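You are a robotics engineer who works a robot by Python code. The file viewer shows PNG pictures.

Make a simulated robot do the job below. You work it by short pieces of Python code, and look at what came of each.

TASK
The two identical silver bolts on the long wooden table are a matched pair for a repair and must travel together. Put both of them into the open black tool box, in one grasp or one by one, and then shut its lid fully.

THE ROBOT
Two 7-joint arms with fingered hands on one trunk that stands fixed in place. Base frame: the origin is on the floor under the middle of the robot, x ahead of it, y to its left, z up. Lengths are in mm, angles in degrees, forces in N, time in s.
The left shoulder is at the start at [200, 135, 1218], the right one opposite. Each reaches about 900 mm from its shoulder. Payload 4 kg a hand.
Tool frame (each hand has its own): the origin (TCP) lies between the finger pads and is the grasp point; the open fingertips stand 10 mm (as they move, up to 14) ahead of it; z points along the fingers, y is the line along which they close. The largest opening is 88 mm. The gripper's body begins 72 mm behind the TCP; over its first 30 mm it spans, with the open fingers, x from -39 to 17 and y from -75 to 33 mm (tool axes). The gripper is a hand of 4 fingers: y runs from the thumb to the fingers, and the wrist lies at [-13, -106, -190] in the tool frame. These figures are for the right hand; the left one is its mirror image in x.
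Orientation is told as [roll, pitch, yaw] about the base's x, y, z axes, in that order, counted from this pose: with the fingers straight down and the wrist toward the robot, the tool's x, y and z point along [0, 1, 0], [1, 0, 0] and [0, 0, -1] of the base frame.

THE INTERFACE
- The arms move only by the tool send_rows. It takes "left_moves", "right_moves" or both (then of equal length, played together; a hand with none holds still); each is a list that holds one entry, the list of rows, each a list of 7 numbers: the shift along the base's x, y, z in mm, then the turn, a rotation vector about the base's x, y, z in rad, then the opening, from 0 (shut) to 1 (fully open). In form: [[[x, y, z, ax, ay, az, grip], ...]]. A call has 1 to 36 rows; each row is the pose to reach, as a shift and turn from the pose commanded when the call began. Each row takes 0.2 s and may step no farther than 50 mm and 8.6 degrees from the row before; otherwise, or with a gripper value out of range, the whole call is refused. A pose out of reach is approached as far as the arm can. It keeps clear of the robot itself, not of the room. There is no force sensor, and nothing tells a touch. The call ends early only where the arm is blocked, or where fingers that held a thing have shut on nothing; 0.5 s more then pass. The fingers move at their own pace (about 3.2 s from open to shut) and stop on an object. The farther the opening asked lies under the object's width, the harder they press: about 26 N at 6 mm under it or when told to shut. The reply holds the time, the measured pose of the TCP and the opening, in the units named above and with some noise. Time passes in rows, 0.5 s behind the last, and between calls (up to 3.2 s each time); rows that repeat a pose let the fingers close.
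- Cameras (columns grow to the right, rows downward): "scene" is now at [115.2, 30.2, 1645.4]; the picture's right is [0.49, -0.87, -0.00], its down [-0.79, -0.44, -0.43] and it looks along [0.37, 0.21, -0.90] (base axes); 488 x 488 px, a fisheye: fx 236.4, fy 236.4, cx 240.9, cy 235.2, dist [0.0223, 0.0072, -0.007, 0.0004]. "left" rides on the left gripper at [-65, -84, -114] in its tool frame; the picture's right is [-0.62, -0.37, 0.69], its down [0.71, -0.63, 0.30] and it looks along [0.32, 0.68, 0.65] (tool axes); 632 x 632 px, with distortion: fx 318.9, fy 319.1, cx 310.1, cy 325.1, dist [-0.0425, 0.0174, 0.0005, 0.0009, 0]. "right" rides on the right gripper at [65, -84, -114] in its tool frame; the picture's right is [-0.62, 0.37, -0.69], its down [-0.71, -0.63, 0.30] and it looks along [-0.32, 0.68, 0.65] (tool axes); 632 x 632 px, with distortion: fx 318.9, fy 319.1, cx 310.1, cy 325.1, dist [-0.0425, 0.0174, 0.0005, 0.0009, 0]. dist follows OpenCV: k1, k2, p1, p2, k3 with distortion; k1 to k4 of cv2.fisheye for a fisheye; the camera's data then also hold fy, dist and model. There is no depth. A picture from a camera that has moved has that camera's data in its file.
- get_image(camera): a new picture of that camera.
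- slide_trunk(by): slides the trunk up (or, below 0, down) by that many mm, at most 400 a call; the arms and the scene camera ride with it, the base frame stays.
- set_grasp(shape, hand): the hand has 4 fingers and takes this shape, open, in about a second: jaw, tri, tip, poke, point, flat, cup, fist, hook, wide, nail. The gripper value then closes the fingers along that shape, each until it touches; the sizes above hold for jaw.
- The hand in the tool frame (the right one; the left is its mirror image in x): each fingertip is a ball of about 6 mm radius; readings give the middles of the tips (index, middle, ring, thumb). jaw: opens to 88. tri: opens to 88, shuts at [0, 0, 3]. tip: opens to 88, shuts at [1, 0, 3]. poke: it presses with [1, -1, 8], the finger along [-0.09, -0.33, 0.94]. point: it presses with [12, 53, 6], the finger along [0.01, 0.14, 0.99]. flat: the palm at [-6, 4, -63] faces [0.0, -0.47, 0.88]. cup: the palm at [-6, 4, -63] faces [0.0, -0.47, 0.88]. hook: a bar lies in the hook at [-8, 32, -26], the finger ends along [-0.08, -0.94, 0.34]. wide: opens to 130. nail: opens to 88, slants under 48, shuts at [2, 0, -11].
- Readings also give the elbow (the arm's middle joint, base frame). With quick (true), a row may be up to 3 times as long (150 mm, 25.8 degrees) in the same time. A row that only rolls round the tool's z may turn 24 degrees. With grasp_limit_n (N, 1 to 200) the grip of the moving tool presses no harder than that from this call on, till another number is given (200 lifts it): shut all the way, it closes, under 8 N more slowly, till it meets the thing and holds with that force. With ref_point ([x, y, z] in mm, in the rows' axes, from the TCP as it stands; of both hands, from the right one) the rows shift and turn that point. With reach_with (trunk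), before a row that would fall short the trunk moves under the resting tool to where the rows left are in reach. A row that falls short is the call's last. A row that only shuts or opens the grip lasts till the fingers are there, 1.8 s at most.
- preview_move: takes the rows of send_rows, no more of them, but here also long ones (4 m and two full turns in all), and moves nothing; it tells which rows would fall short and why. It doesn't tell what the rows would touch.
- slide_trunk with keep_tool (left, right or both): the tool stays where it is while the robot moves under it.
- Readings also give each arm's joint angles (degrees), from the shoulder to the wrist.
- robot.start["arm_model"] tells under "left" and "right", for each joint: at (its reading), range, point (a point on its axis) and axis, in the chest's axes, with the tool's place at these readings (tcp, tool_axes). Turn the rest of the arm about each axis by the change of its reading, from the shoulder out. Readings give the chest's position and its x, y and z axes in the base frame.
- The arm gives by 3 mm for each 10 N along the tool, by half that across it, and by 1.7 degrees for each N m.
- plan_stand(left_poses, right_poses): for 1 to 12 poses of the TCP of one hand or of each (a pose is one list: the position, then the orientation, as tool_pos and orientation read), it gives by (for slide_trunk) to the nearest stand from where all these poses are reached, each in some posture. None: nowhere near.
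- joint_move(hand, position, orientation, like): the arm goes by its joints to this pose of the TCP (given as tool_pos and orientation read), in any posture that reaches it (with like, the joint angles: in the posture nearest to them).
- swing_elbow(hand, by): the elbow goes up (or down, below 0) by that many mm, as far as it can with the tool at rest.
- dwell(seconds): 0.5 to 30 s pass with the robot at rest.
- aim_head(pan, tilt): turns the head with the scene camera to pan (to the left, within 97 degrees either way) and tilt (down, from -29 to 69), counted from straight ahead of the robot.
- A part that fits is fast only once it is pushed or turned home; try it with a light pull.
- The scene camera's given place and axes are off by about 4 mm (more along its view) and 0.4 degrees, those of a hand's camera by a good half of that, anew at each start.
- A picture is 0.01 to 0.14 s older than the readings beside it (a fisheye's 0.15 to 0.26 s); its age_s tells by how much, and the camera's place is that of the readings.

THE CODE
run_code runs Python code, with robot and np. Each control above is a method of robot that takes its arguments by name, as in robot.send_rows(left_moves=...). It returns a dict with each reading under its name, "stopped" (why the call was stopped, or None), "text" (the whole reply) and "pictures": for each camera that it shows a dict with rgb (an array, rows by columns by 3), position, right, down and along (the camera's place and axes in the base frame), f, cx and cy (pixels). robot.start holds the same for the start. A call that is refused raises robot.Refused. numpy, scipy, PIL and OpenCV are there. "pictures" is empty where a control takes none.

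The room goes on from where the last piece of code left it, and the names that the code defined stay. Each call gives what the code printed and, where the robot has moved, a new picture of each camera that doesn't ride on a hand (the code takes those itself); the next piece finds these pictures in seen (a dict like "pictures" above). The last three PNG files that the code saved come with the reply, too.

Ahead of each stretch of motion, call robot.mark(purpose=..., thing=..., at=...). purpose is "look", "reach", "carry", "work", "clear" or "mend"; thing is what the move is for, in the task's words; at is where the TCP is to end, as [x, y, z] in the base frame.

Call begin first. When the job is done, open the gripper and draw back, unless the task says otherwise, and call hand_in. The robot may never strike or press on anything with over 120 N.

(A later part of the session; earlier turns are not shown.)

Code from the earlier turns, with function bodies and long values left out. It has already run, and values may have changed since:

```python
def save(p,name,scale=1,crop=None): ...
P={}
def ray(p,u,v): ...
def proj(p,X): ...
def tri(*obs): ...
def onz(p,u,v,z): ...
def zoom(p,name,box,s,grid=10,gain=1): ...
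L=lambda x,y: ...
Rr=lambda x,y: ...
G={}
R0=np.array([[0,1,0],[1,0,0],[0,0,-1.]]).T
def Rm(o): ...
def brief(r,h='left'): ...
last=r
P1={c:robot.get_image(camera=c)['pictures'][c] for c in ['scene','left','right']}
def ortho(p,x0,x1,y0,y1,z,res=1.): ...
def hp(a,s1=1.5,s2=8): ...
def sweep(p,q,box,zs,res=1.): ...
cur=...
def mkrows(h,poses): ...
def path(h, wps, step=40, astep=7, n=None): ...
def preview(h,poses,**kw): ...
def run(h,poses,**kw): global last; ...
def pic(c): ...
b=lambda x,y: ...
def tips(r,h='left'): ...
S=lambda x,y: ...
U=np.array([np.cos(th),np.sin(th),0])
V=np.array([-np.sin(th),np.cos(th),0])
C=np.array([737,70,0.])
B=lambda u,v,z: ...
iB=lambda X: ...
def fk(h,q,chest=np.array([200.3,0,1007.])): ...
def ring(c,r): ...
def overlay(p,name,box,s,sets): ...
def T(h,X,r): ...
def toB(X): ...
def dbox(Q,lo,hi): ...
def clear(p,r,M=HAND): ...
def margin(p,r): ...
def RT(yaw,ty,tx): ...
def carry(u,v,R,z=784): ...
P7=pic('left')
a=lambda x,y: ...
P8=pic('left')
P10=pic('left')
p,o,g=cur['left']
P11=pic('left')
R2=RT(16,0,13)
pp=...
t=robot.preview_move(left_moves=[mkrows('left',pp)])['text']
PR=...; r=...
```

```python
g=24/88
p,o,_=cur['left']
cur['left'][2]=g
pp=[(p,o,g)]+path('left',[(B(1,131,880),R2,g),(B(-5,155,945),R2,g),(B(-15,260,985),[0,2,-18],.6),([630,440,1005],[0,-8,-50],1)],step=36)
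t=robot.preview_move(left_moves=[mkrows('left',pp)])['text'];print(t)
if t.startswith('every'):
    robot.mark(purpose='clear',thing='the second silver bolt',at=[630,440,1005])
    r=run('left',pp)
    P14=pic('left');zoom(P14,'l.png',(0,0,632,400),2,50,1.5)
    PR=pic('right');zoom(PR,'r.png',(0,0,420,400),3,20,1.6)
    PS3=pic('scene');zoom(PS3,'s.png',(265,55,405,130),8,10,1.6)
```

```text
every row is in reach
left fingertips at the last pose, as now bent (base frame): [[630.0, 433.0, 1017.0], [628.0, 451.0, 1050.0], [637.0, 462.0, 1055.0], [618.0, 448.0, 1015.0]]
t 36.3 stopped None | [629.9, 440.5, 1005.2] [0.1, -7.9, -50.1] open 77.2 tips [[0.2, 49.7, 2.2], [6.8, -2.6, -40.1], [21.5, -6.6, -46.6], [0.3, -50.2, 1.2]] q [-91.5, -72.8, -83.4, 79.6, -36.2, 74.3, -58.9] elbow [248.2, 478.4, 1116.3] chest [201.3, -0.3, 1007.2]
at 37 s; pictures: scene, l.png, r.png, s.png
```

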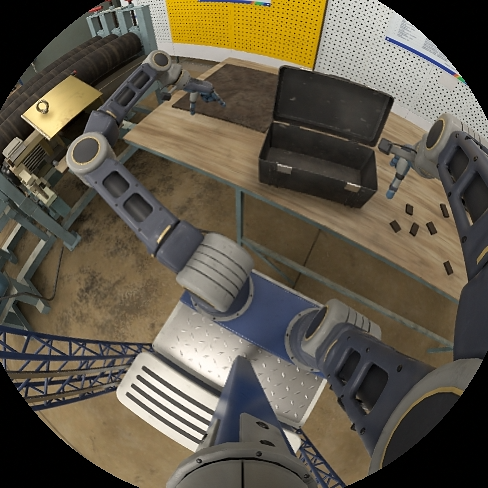

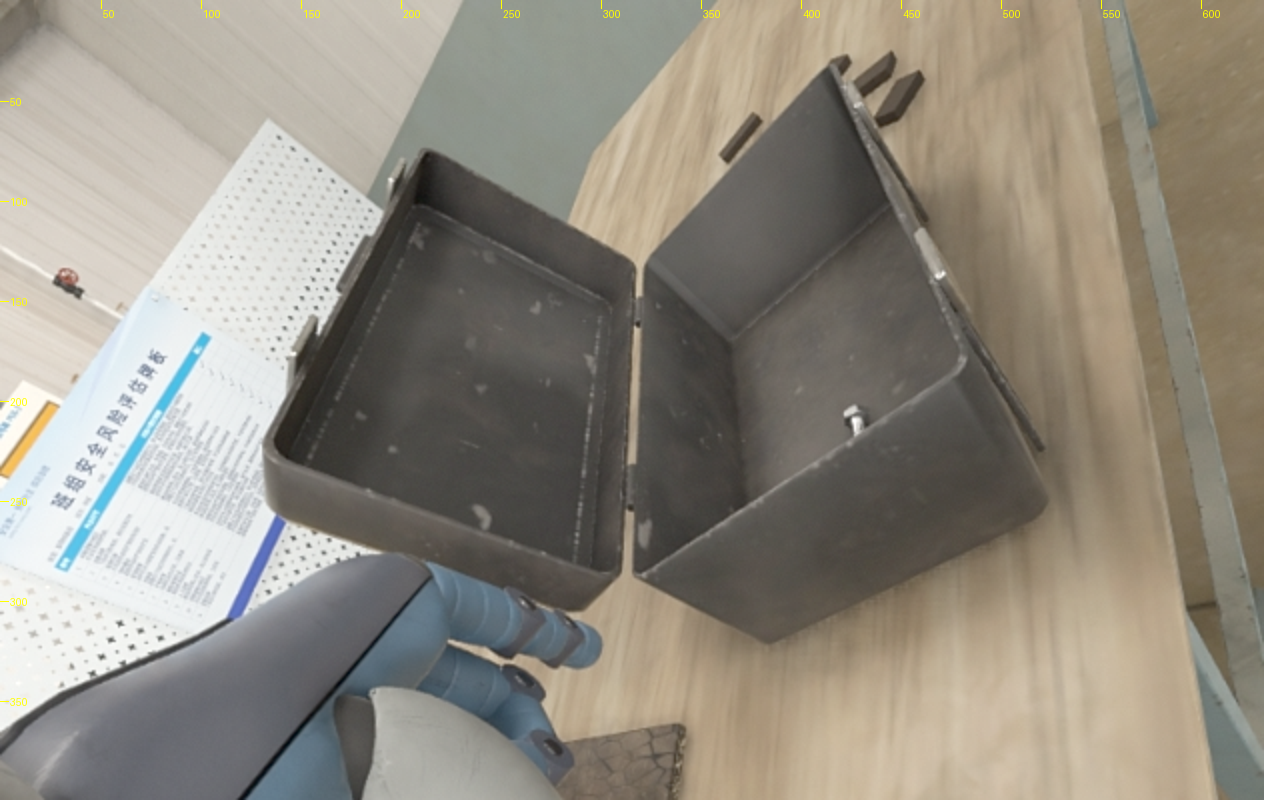

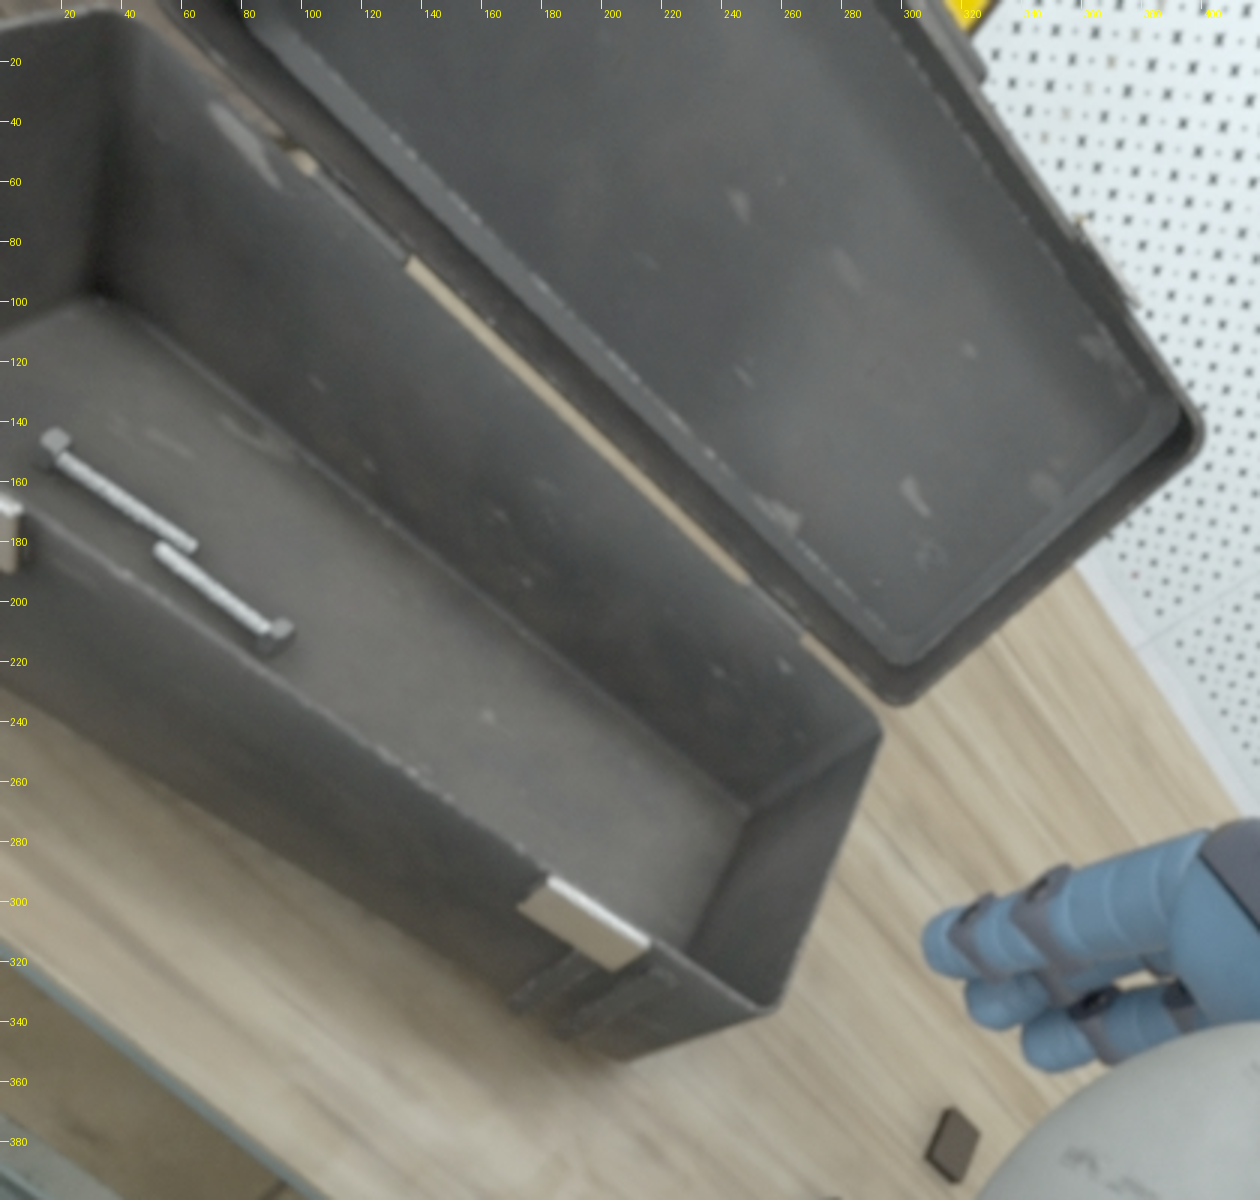

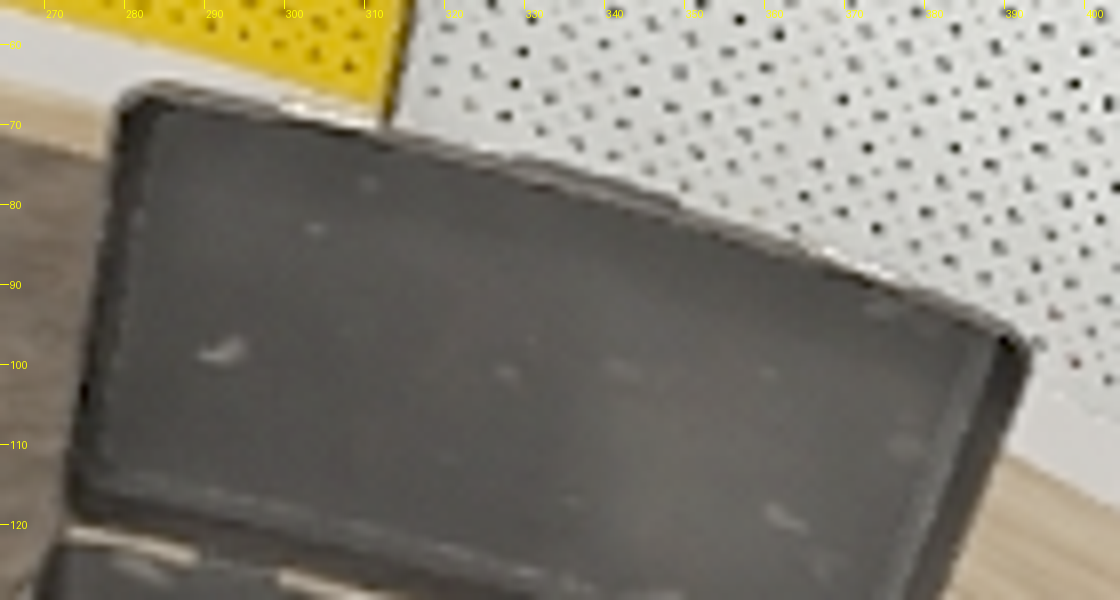

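```python
def onv(p,x,y,v):
    o,d=ray(p,x,y);return iB(o+d*(v-(o-C)@V)/(d@V))
a=lambda x,y:(P14,x/2-.5,y/2-.5)
for n,xy in dict(lid_rim_top=(272,455),lid_out_top=(272,512),lid_rim_bot=(612,575),lid_out_bot=(578,610),rimBL=(642,580),rimFL=(960,370),botBL=(770,642),botFL=(1040,515)).items(): print(n,onv(*a(*xy),198))
for k in G: print(k,iB(G[k]))
for o in [(a(483,517),L(218,681),Rr(313,347)),(a(537,307),L(444,332),Rr(700,692),(PR,914/3-.5,494/3-.5)),(a(631,463),(P7,236/2-.5,415/2-.5),(PR,408/3-.5,261/3-.5)),(a(639,327),(PR,746/3-.5,583/3-.5)),(a(639,296),(PR,803/3-.5,637/3-.5)),(a(424,150),(PR,1202/3-.5,430/3-.5))]:
    X,e=tri(*o);print(iB(X),e)
print('poster',tri((P['right'],593/1.5,160/1.5),(P1['right'],643/1.5,117/1.5),(P['left'],372/1.5,100/1.5),a(206,336)))
zoom(P14,'l.png',(120,65,240,275),6,10,1.5)
zoom(P['right'],'r.png',(110,35,310,235),6,10,1.8)
zoom(P['left'],'l0.png',(300,50,430,240),6,10,1.8)
```

```text
lid_rim_top [ 159.1  198.  1099.4]
lid_out_top [ 201.1  198.  1086.1]
lid_rim_bot [109.  198.  915.6]
lid_out_bot [151.1 198.  907.7]
rimBL [ 99.6 198.  899.5]
rimFL [-94.5 198.  901.8]
botBL [ 85.5 198.  790.7]
botFL [-87.2 198.  789.7]
lid spot [179.6 140.6 973.9]
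lid spot2 [ 179.8 -131.1  965.2]
floor spot [ 33.1 -38.2 782.2]
h1 [109.6 134.6 902.7]
h2 [107.4  93.2 902.3]
h3 [116.1 -93.1 894. ]
h4 [ 107.5 -131.4  902.3]
floor BR [  90.9 -183.4  789.4]
bl R1 [-103.4 -133.7  898.8]
bl R2 [-105.1  -87.8  902.7]
ll1 [ 153.3  133.5 1112.9]
ll2 [ 153.    95.7 1112.9]
ll3 [ 153.2  -92.  1111.4]
ll4 [ 153.8 -129.9 1111.1]
rimBL [ 90.9 195.  912.6]
rimBR [ 100.6 -195.5  898.6]
rimFR [ -94.4 -195.4  899. ]
lidTR [ 159.9 -193.1 1102.3]
lidTL [ 160.9  195.1 1099. ]
lidBL [115.  197.3 909.3]
lidBR [ 113.3 -197.1  908.6]
[179.1 140.5 973.8] [0.7, 0.6, 0.1]
[ 177.7 -129.9  967.4] [1.1, 0.5, 0.8, 1.7]
[105.6  93.5 905.1] [1.6, 2.5, 1.3]
[111.1 -92.8 900.2] [0.7, 0.7]
[ 106.1 -131.2  905. ] [0.1, 0.1]
[ 166.  -192.8 1103.6] [1.1, 1.1]
poster (array([1303.6,    5.6, 1203. ]), [68.7, 86.8, 121.9, 38.0])
at 37 s; pictures: l.png, r.png, l0.png
```

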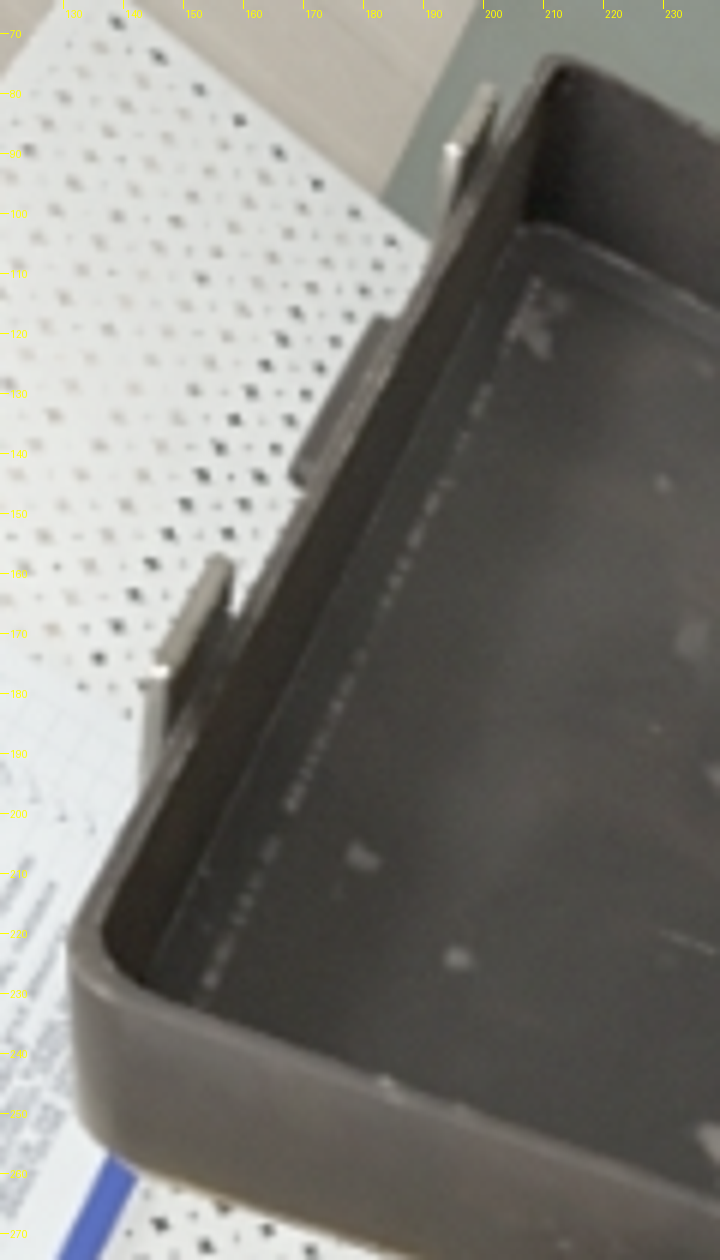

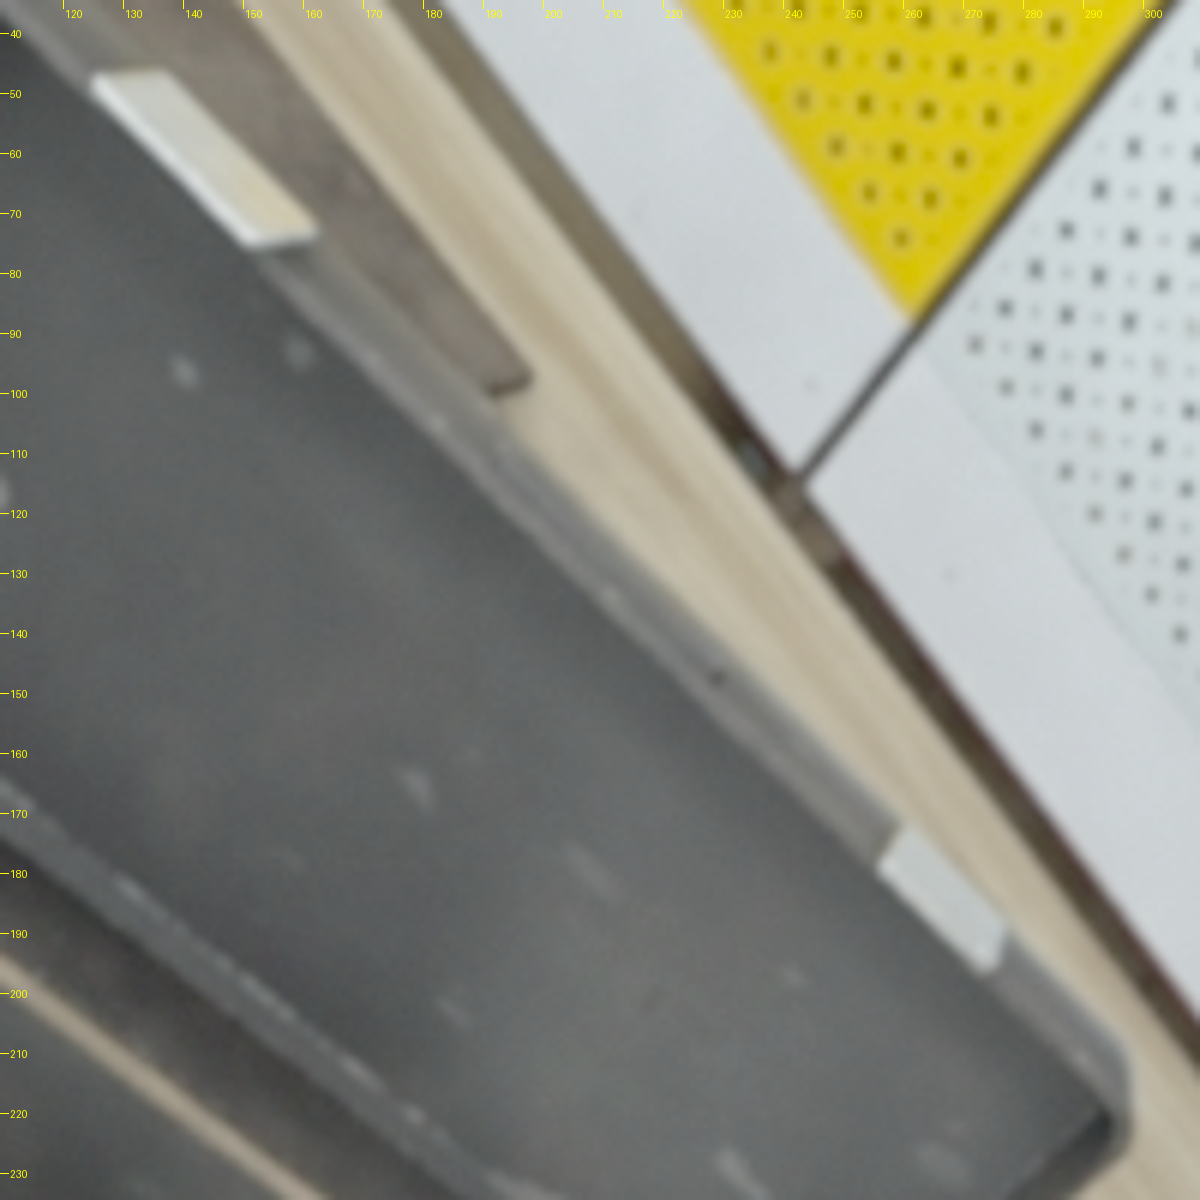

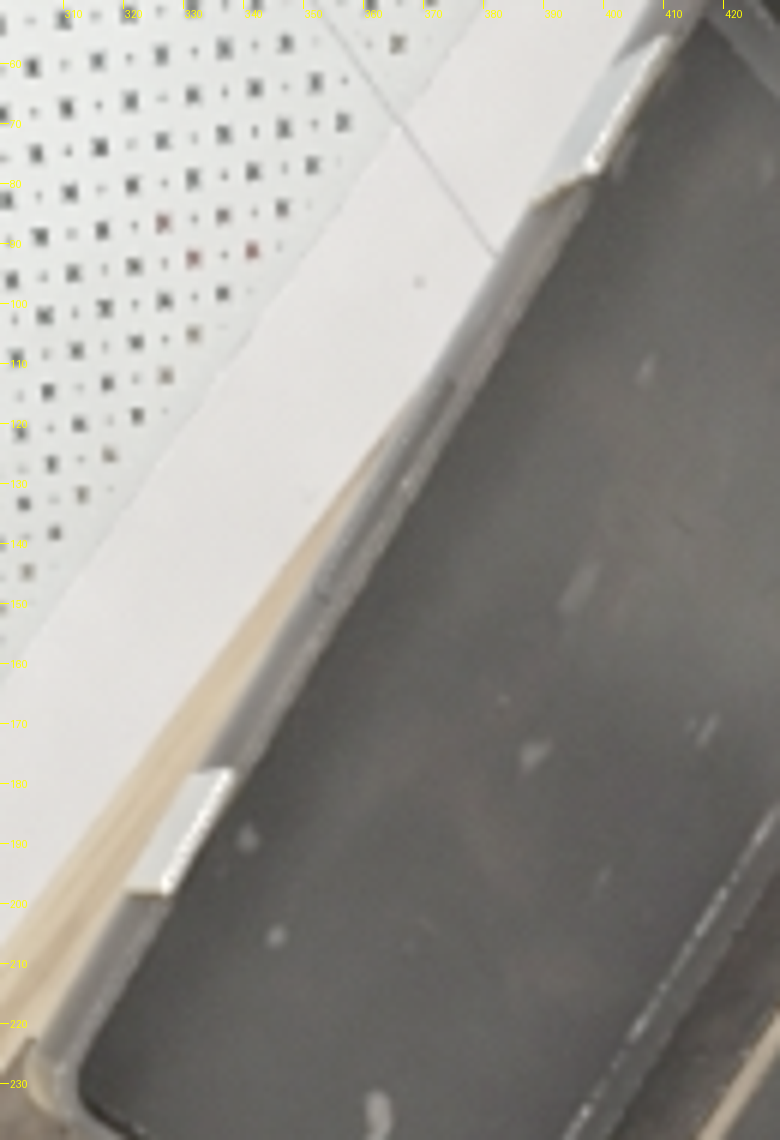

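```python
H=np.array([107,902.])
def es(a): a=np.radians(a);return np.array([-np.cos(a),np.sin(a)]),np.array([np.sin(a),np.cos(a)])
def toL(b,a=105): s,w=es(a);d=np.array([b[0],b[2]])-H;return np.array([d@s,d@w,b[1]]).round(1)
z6=lambda x,y:(P14,120+x/6-.5,65+y/6-.5);s8=lambda x,y:(PS3,265+x/8-.5,55+y/8-.5)
for o in [(z6(378,317),(PR,987/3-.5,72/3-.5)),(z6(378,317),(P['right'],110+722/6,35+665/6)),(z6(290,472),(P['left'],300+315/6,50+592/6))]:
    X,e=tri(*o);print('tab',toL(iB(X)),e)
print('latch',toL(iB(G['ll2'])),'corner',toL(iB(G['lidTR'])))
print('board',tri((P['right'],593/1.5,160/1.5),(P1['right'],643/1.5,117/1.5),(P['left'],372/1.5,100/1.5)))
# hand profile in the tool frame from the right camera
pc=dict(P['right']);pc.update(position=np.array([65,-84,-114.]),right=np.array([-.62,.3677,-.693]),down=np.array([-.714,-.631,.304]),along=np.array([-.325,.683,.6536]))
def onx(x,y,X):
    o,d=ray(pc,x/1.5,y/1.5);return (o+d*(X-o[0])/d[0]).round(1)
print('thumb tip',onx(345,742,0),'IP',onx(376,697,8),'MCP',onx(485,672,1),'idx tip',onx(475,472,5),'DIP',onx(488,452,12),'PIP',onx(523,440,13),'MCP',onx(605,440,9))
def lidpose(a,b,sw,yz,op,v=0):
    s,w=es(a);br=np.radians(b);ty=np.array([np.cos(br),np.sin(br)]);tz=np.array([np.sin(br),-np.cos(br)])
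    q=H+sw[0]*s+sw[1]*w-yz[0]*ty-yz[1]*tz
    return (B(q[0],v,q[1]),Rm([0,-b,13.5]),op/88)
st=lidpose(105,13,(207,44),(28,-17),72);print(st[0],iB(st[0]))
pre=lidpose(105,13,(207,44),(30,35),72)
pa=path('right',[(B(20,-70,1160),[0,-8,8],.9),pre,st],step=38)
preview('right',pa)
arc=[lidpose(a,np.interp(a,[6,70,105],[58,20,13]),(207,22),(0,-18),60) for a in np.linspace(100,6,18)]
preview('right',pa+arc)
```

```text
tab [217.8   4.9 -31.9] [2.0, 2.0]
tab [216.8   6.  -33.2] [1.0, 1.0]
tab [216.5   5.9  36.7] [0.0, 0.0]
latch [215.6 -10.2  95.7] corner [ 207.2   -0.7 -193.1]
board (array([2674. ,  -29.8,  963.9]), [10.2, 4.2, 14.2])
thumb tip [  0.  -54.5   3.2] IP [  8.  -47.5 -14. ] MCP [  1.  -37.7 -38.2] idx tip [ 5.  51.7  6.1] DIP [12.  47.4 -8.9] PIP [ 13.   41.  -28.7] MCP [  9.   25.8 -60. ]
[ 911.66  111.93 1067.7 ] [ 179.6   -0.  1067.7]
15 every row is in reach
right fingertips at the last pose, as now bent (base frame): [[956.0, 127.0, 1078.0], [961.0, 114.0, 1077.0], [963.0, 100.0, 1080.0], [864.0, 100.0, 1057.0]]
33 every row is in reach
right fingertips at the last pose, as now bent (base frame): [[683.0, 62.0, 978.0], [687.0, 48.0, 978.0], [688.0, 34.0, 980.0], [632.0, 44.0, 894.0]]
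at 40 s; pictures: scene
```

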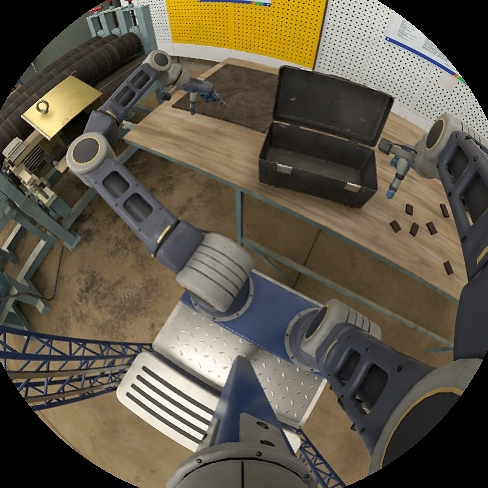

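```python
VV=5
st=lidpose(105,12,(207,44),(26,-17),68,VV)
pre=lidpose(105,12,(207,44),(27,35),68,VV)
pa=path('right',[(B(0,-60,1158),[0,-7,8],.88),(B(135,-2,1148),[0,-12,13.5],68/88),pre,st],step=36)
t=robot.preview_move(right_moves=[mkrows('right',pa)])['text'];print(t)
print(np.array([iB(p[0]) for p in pa]))
if t.startswith('every'):
    robot.mark(purpose='reach',thing='the lid of the tool box',at=st[0].tolist())
    r=run('right',pa,grasp_limit_n=10);print(st[0])
    PL=pic('left');zoom(PL,'l.png',(50,0,350,320),3,50,1.5)
    PR=pic('right');zoom(PR,'r.png',(0,0,632,632),2,50,1.5)
```

```text
every row is in reach
right fingertips at the last pose, as now bent (base frame): [[957.0, 133.0, 1078.0], [961.0, 119.0, 1077.0], [964.0, 106.0, 1080.0], [864.0, 105.0, 1058.0]]
[[-236.2 -117.9 1116.1]
 [-205.3 -113.1 1125.7]
 [-171.1 -106.7 1135. ]
 [-137.3  -99.3 1142.9]
 [-103.6  -90.9 1149.2]
 [ -70.3  -81.8 1153.9]
 [ -37.1  -71.9 1156.8]
 [  -4.3  -61.4 1158. ]
 [  28.8  -48.7 1157.6]
 [  62.3  -33.  1156.1]
 [  94.9  -17.3 1153.5]
 [ 125.7   -4.8 1149.5]
 [ 155.8    2.9 1136.2]
 [ 174.     5.1 1107.9]
 [ 180.4    5.  1081.1]
 [ 181.2    5.  1068.5]]
t 45.3 stopped None | [911.9, 118.4, 1069.6] [0.1, -11.7, 13.1] open 69.0 tips [[4.9, 39.7, 3.6], [-8.0, 40.0, 2.5], [-22.4, 39.7, 0.1], [-0.3, -40.1, 3.2]] q [-13.6, 47.6, 15.4, 48.1, -25.7, 38.0, 19.3] elbow [483.1, -56.4, 1223.4] chest [201.8, -0.1, 1007.0]
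[ 912.01  117.16 1068.52]
at 46 s; pictures: scene, l.png, r.png
```

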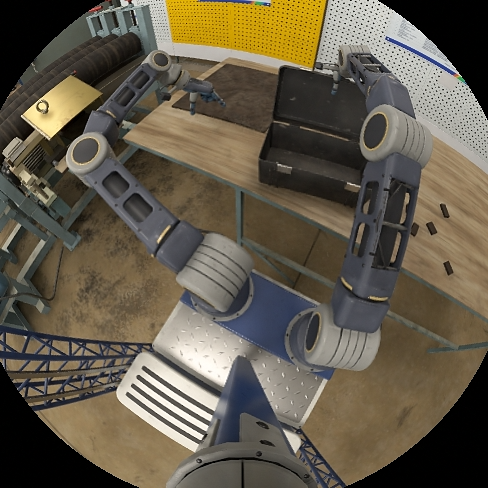

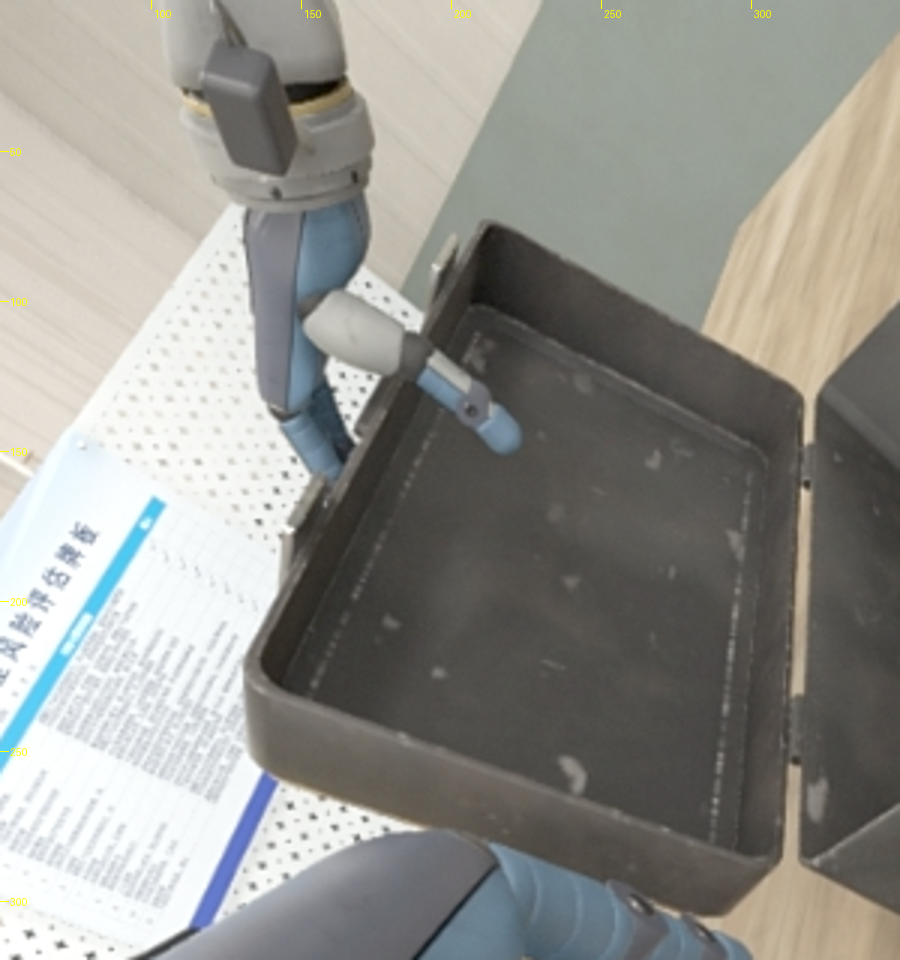

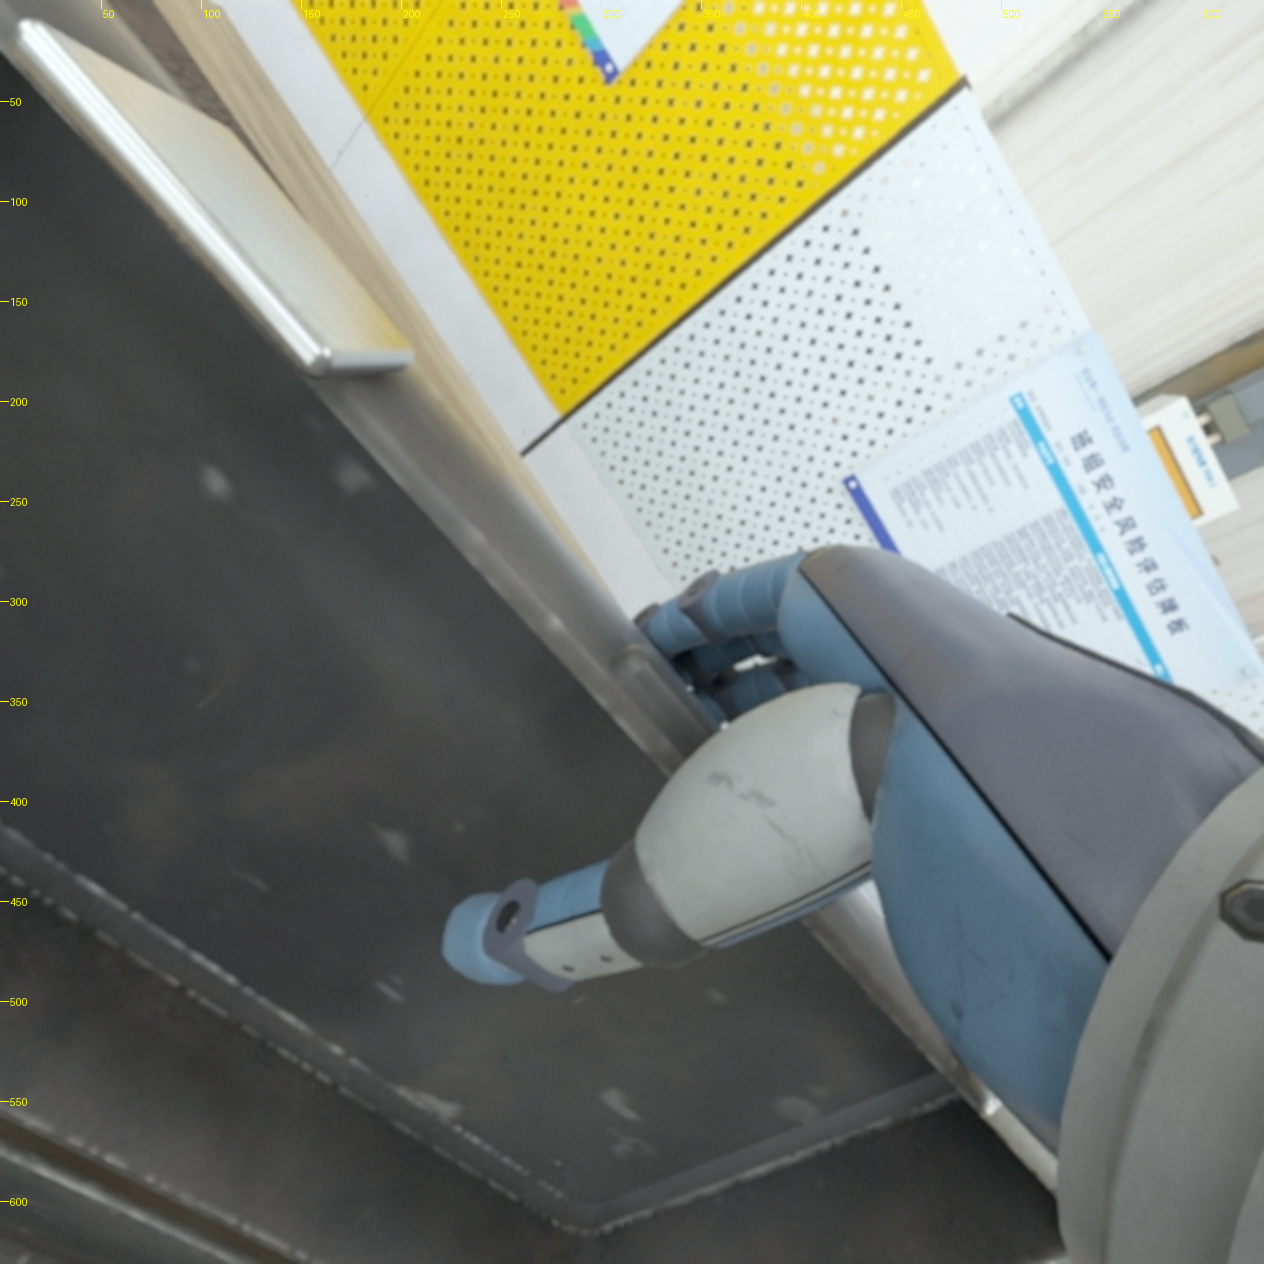

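```python
bf=lambda a:float(np.interp(a,[6,70,105],[58,22,12]))
def arcpose(a): return lidpose(a,bf(a),(207,44),(np.interp(a,[70,100,105],[27,30,26]),np.interp(a,[6,70,105],[-30,-20,-17])),np.interp(a,[70,105],[60,68]),VV)
pa=[arcpose(a) for a in (103,99,94,88,82,76,70,64,58,53,49)]
robot.mark(purpose='work',thing='the lid of the tool box',at=pa[-1][0].tolist())
r=run('right',pa);print(pa[-1][0])
def lidpts(a):
    s,w=es(a);o=[]
    for v in (198,-198):
        for S_,W_ in [(x,0) for x in np.linspace(8,207,12)]+[(x,44) for x in np.linspace(8,207,12)]:
            q=H+S_*s+W_*w;o.append(B(q[0],v,q[1]))
    return np.array(o)
PL=pic('left');overlay(PL,'l.png',(150,0,600,380),3,[(lidpts(49),'red')])
PR=pic('right');zoom(PR,'r.png',(0,0,632,632),2,50,1.5)
```

```text
t 49.4 stopped None | [730.4, 72.7, 1055.3] [-0.1, -34.0, 13.6] open 59.8 tips [[4.0, 35.7, 3.9], [-9.3, 36.0, 2.6], [-23.8, 36.2, 0.3], [-0.1, -36.8, 2.3]] q [-77.4, 26.3, -66.3, 120.5, -17.9, -25.3, 38.9] elbow [270.8, 26.4, 1324.2] chest [201.5, -0.1, 1007.1]
[ 730.9    73.68 1052.72]
at 50 s; pictures: scene, l.png, r.png
```

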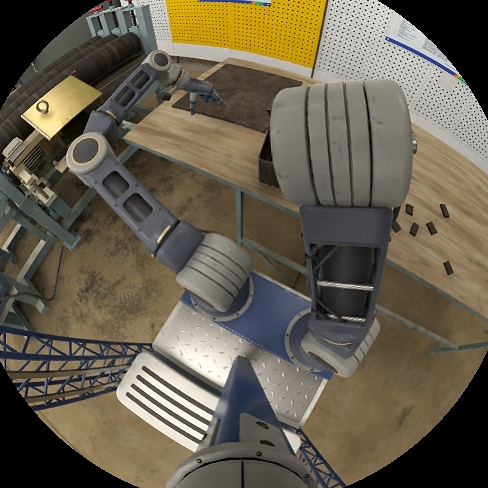

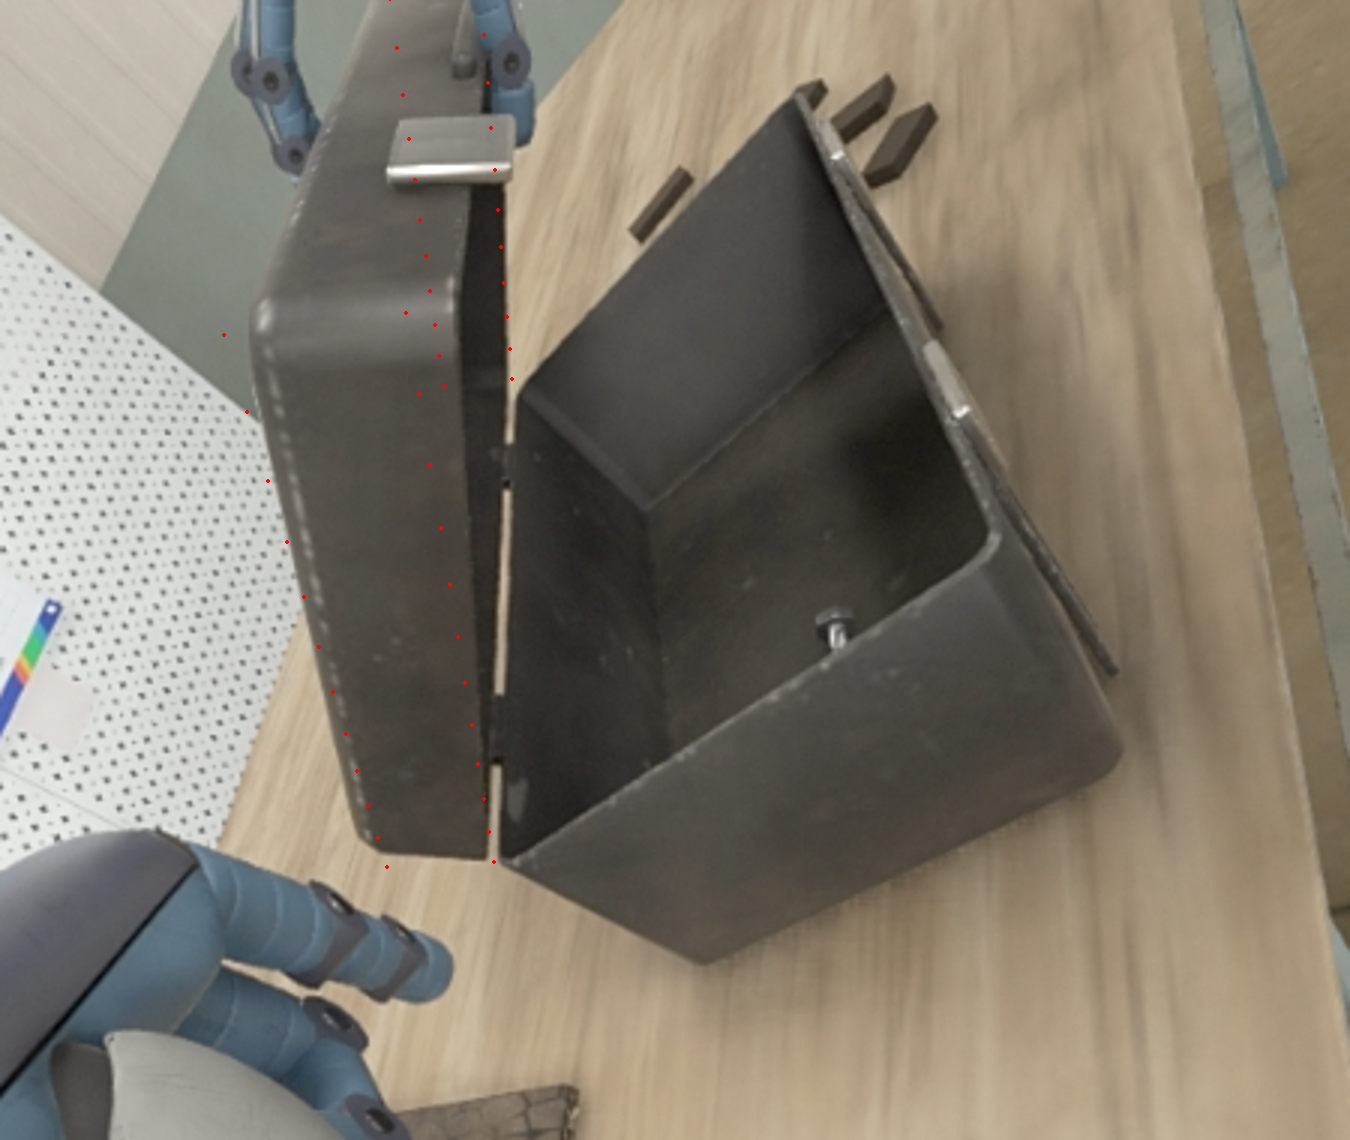

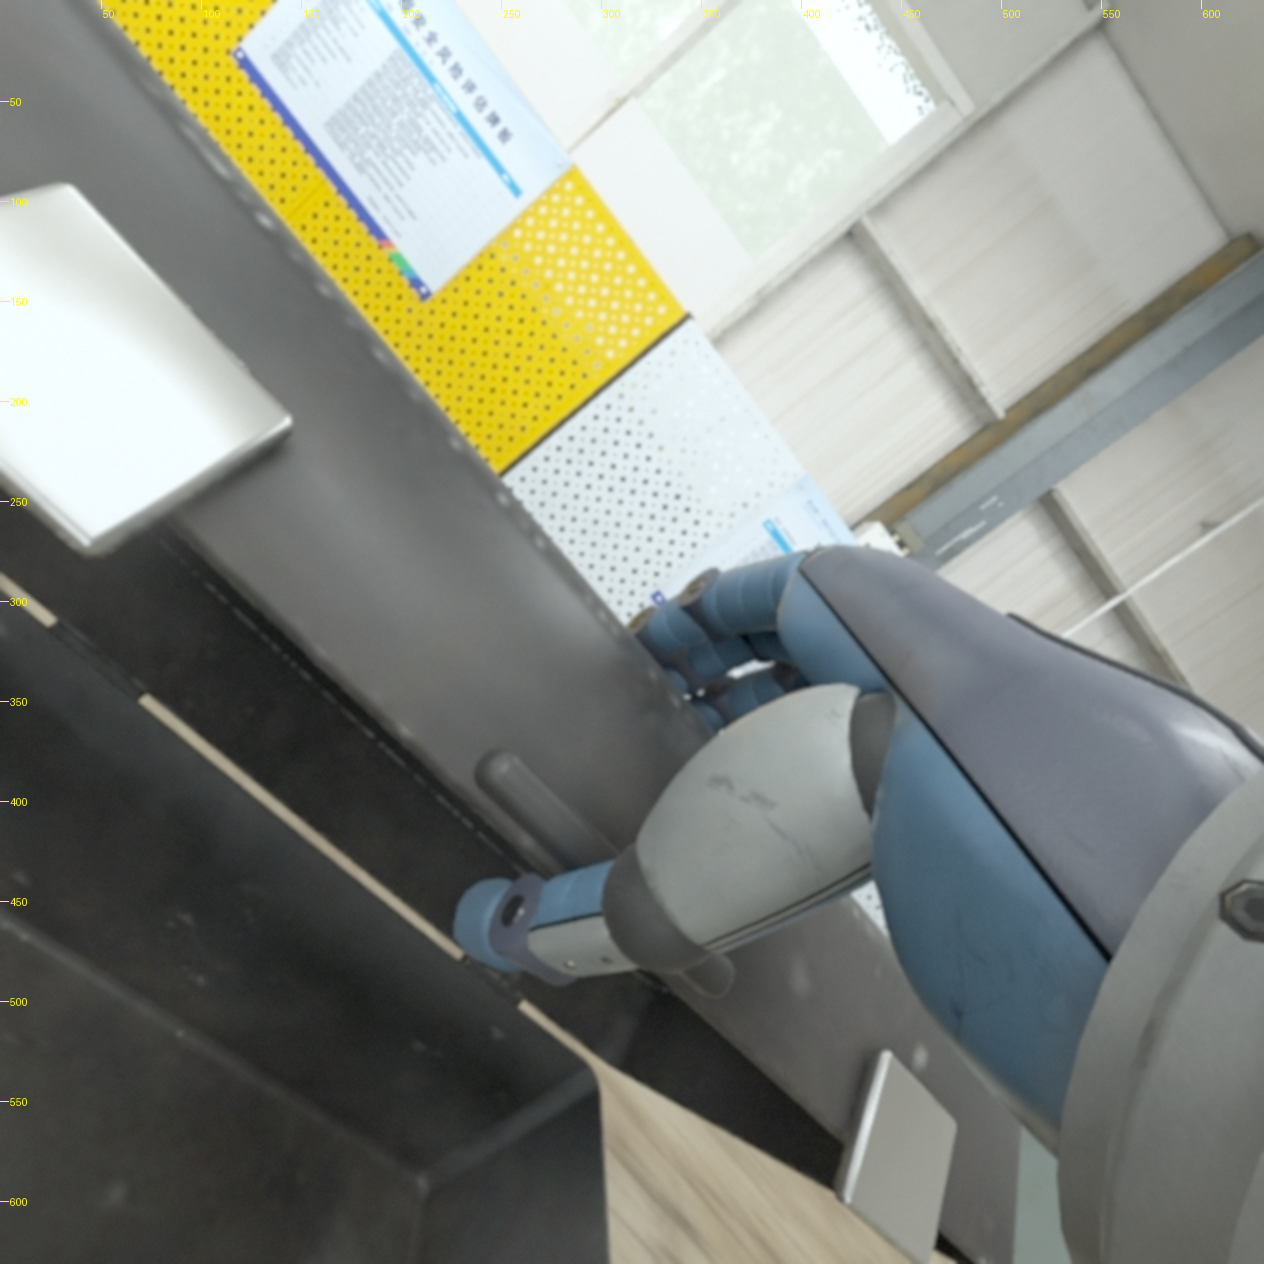

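```python
T_=tips(last,'right');print([toL(iB(x),46) for x in T_])
def low(a,bend=62):
    op=np.interp(a,[6,25,46],[68,62,60]);return lidpose(a,np.interp(a,[6,14,46],[bend,bend-3,34]),(np.interp(a,[6,46],[197,190]),np.interp(a,[6,46],[-11,-11])),(-(op/2+6.5),2.3),op,VV)
print(low(46)[0],cur['right'][0])
pa=[low(a) for a in (43,38,33,28,23,18,14,10.5,8,6.5)]
e=pa[-1]
out=[(e[0]-U*d+[0,0,-dz],e[1],e[2]) for d,dz in [(8,0),(16,4),(20,10),(24,16),(30,22)]]
preview('right',pa+out)
for p,o,g in pa[-2:]+out:
    R=o.as_matrix()@R0;print(iB(p+R@[0,-(g*44+6.5),2.3]),iB(p+R@[0,(g*44+6),3]),iB(p+R@[-13,-106,-190]))
```

```text
[array([178.6,  59.8,   8.2]), array([179.8,  60.4,  -5.1]), array([182. ,  61. , -19.6]), array([192.7, -11.3,   4. ])]
[ 732.02   73.95 1053.35] [ 730.9    73.68 1052.72]
15 every row is in reach
right fingertips at the last pose, as now bent (base frame): [[653.0, 60.0, 960.0], [656.0, 46.0, 960.0], [657.0, 32.0, 961.0], [620.0, 47.0, 896.0]]
[-89.3   5.  918.5] [-50.2   5.  988.2] [-289.5   -8.   953.3]
[-89.9   5.  913.4] [-51.3   5.  983.8] [-290.4   -8.   946.4]
[-97.9   5.  913.4] [-59.3   5.  983.8] [-298.4   -8.   946.4]
[-105.9    5.   909.4] [-67.3   5.  979.8] [-306.4   -8.   942.4]
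[-109.9    5.   903.4] [-71.3   5.  973.8] [-310.4   -8.   936.4]
[-113.9    5.   897.4] [-75.3   5.  967.8] [-314.4   -8.   930.4]
[-119.9    5.   891.4] [-81.3   5.  961.8] [-320.4   -8.   924.4]
at 52 s; pictures: scene
```

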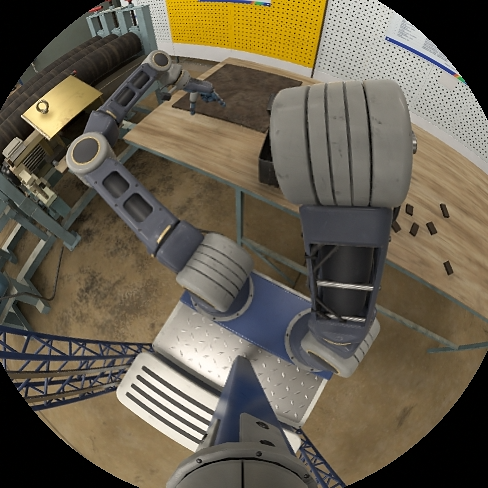

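```python
pa=[low(a) for a in (43,38,33,28,23,18,14,10.5,8,7)]
robot.mark(purpose='work',thing='the lid of the tool box',at=pa[-1][0].tolist())
r=run('right',pa);print(pa[-1][0],[iB(x) for x in tips(r,'right')])
PL=pic('left');overlay(PL,'l.png',(230,0,600,340),3,[(lidpts(7),'red')])
PR=pic('right');zoom(PR,'r.png',(0,0,632,632),2,50,1.5)
```

```text
t 54.7 stopped None | [663.6, 57.7, 953.1] [0.5, -61.3, 13.3] open 65.5 tips [[5.3, 38.9, 3.1], [-8.6, 38.8, 3.1], [-23.7, 40.0, -0.2], [0.4, -41.7, 2.2]] q [-76.1, 58.3, -56.2, 142.7, 23.2, -83.6, 43.1] elbow [306.6, 165.7, 1181.6] chest [201.5, 0.0, 1007.0]
[665.29  57.93 951.66] [array([-52.9,  10.4, 985.8]), array([-52.9,  -3.5, 985.6]), array([-55.1, -18.6, 988.2]), array([-92.3,   5.7, 915.5])]
at 55 s; pictures: scene, l.png, r.png
```

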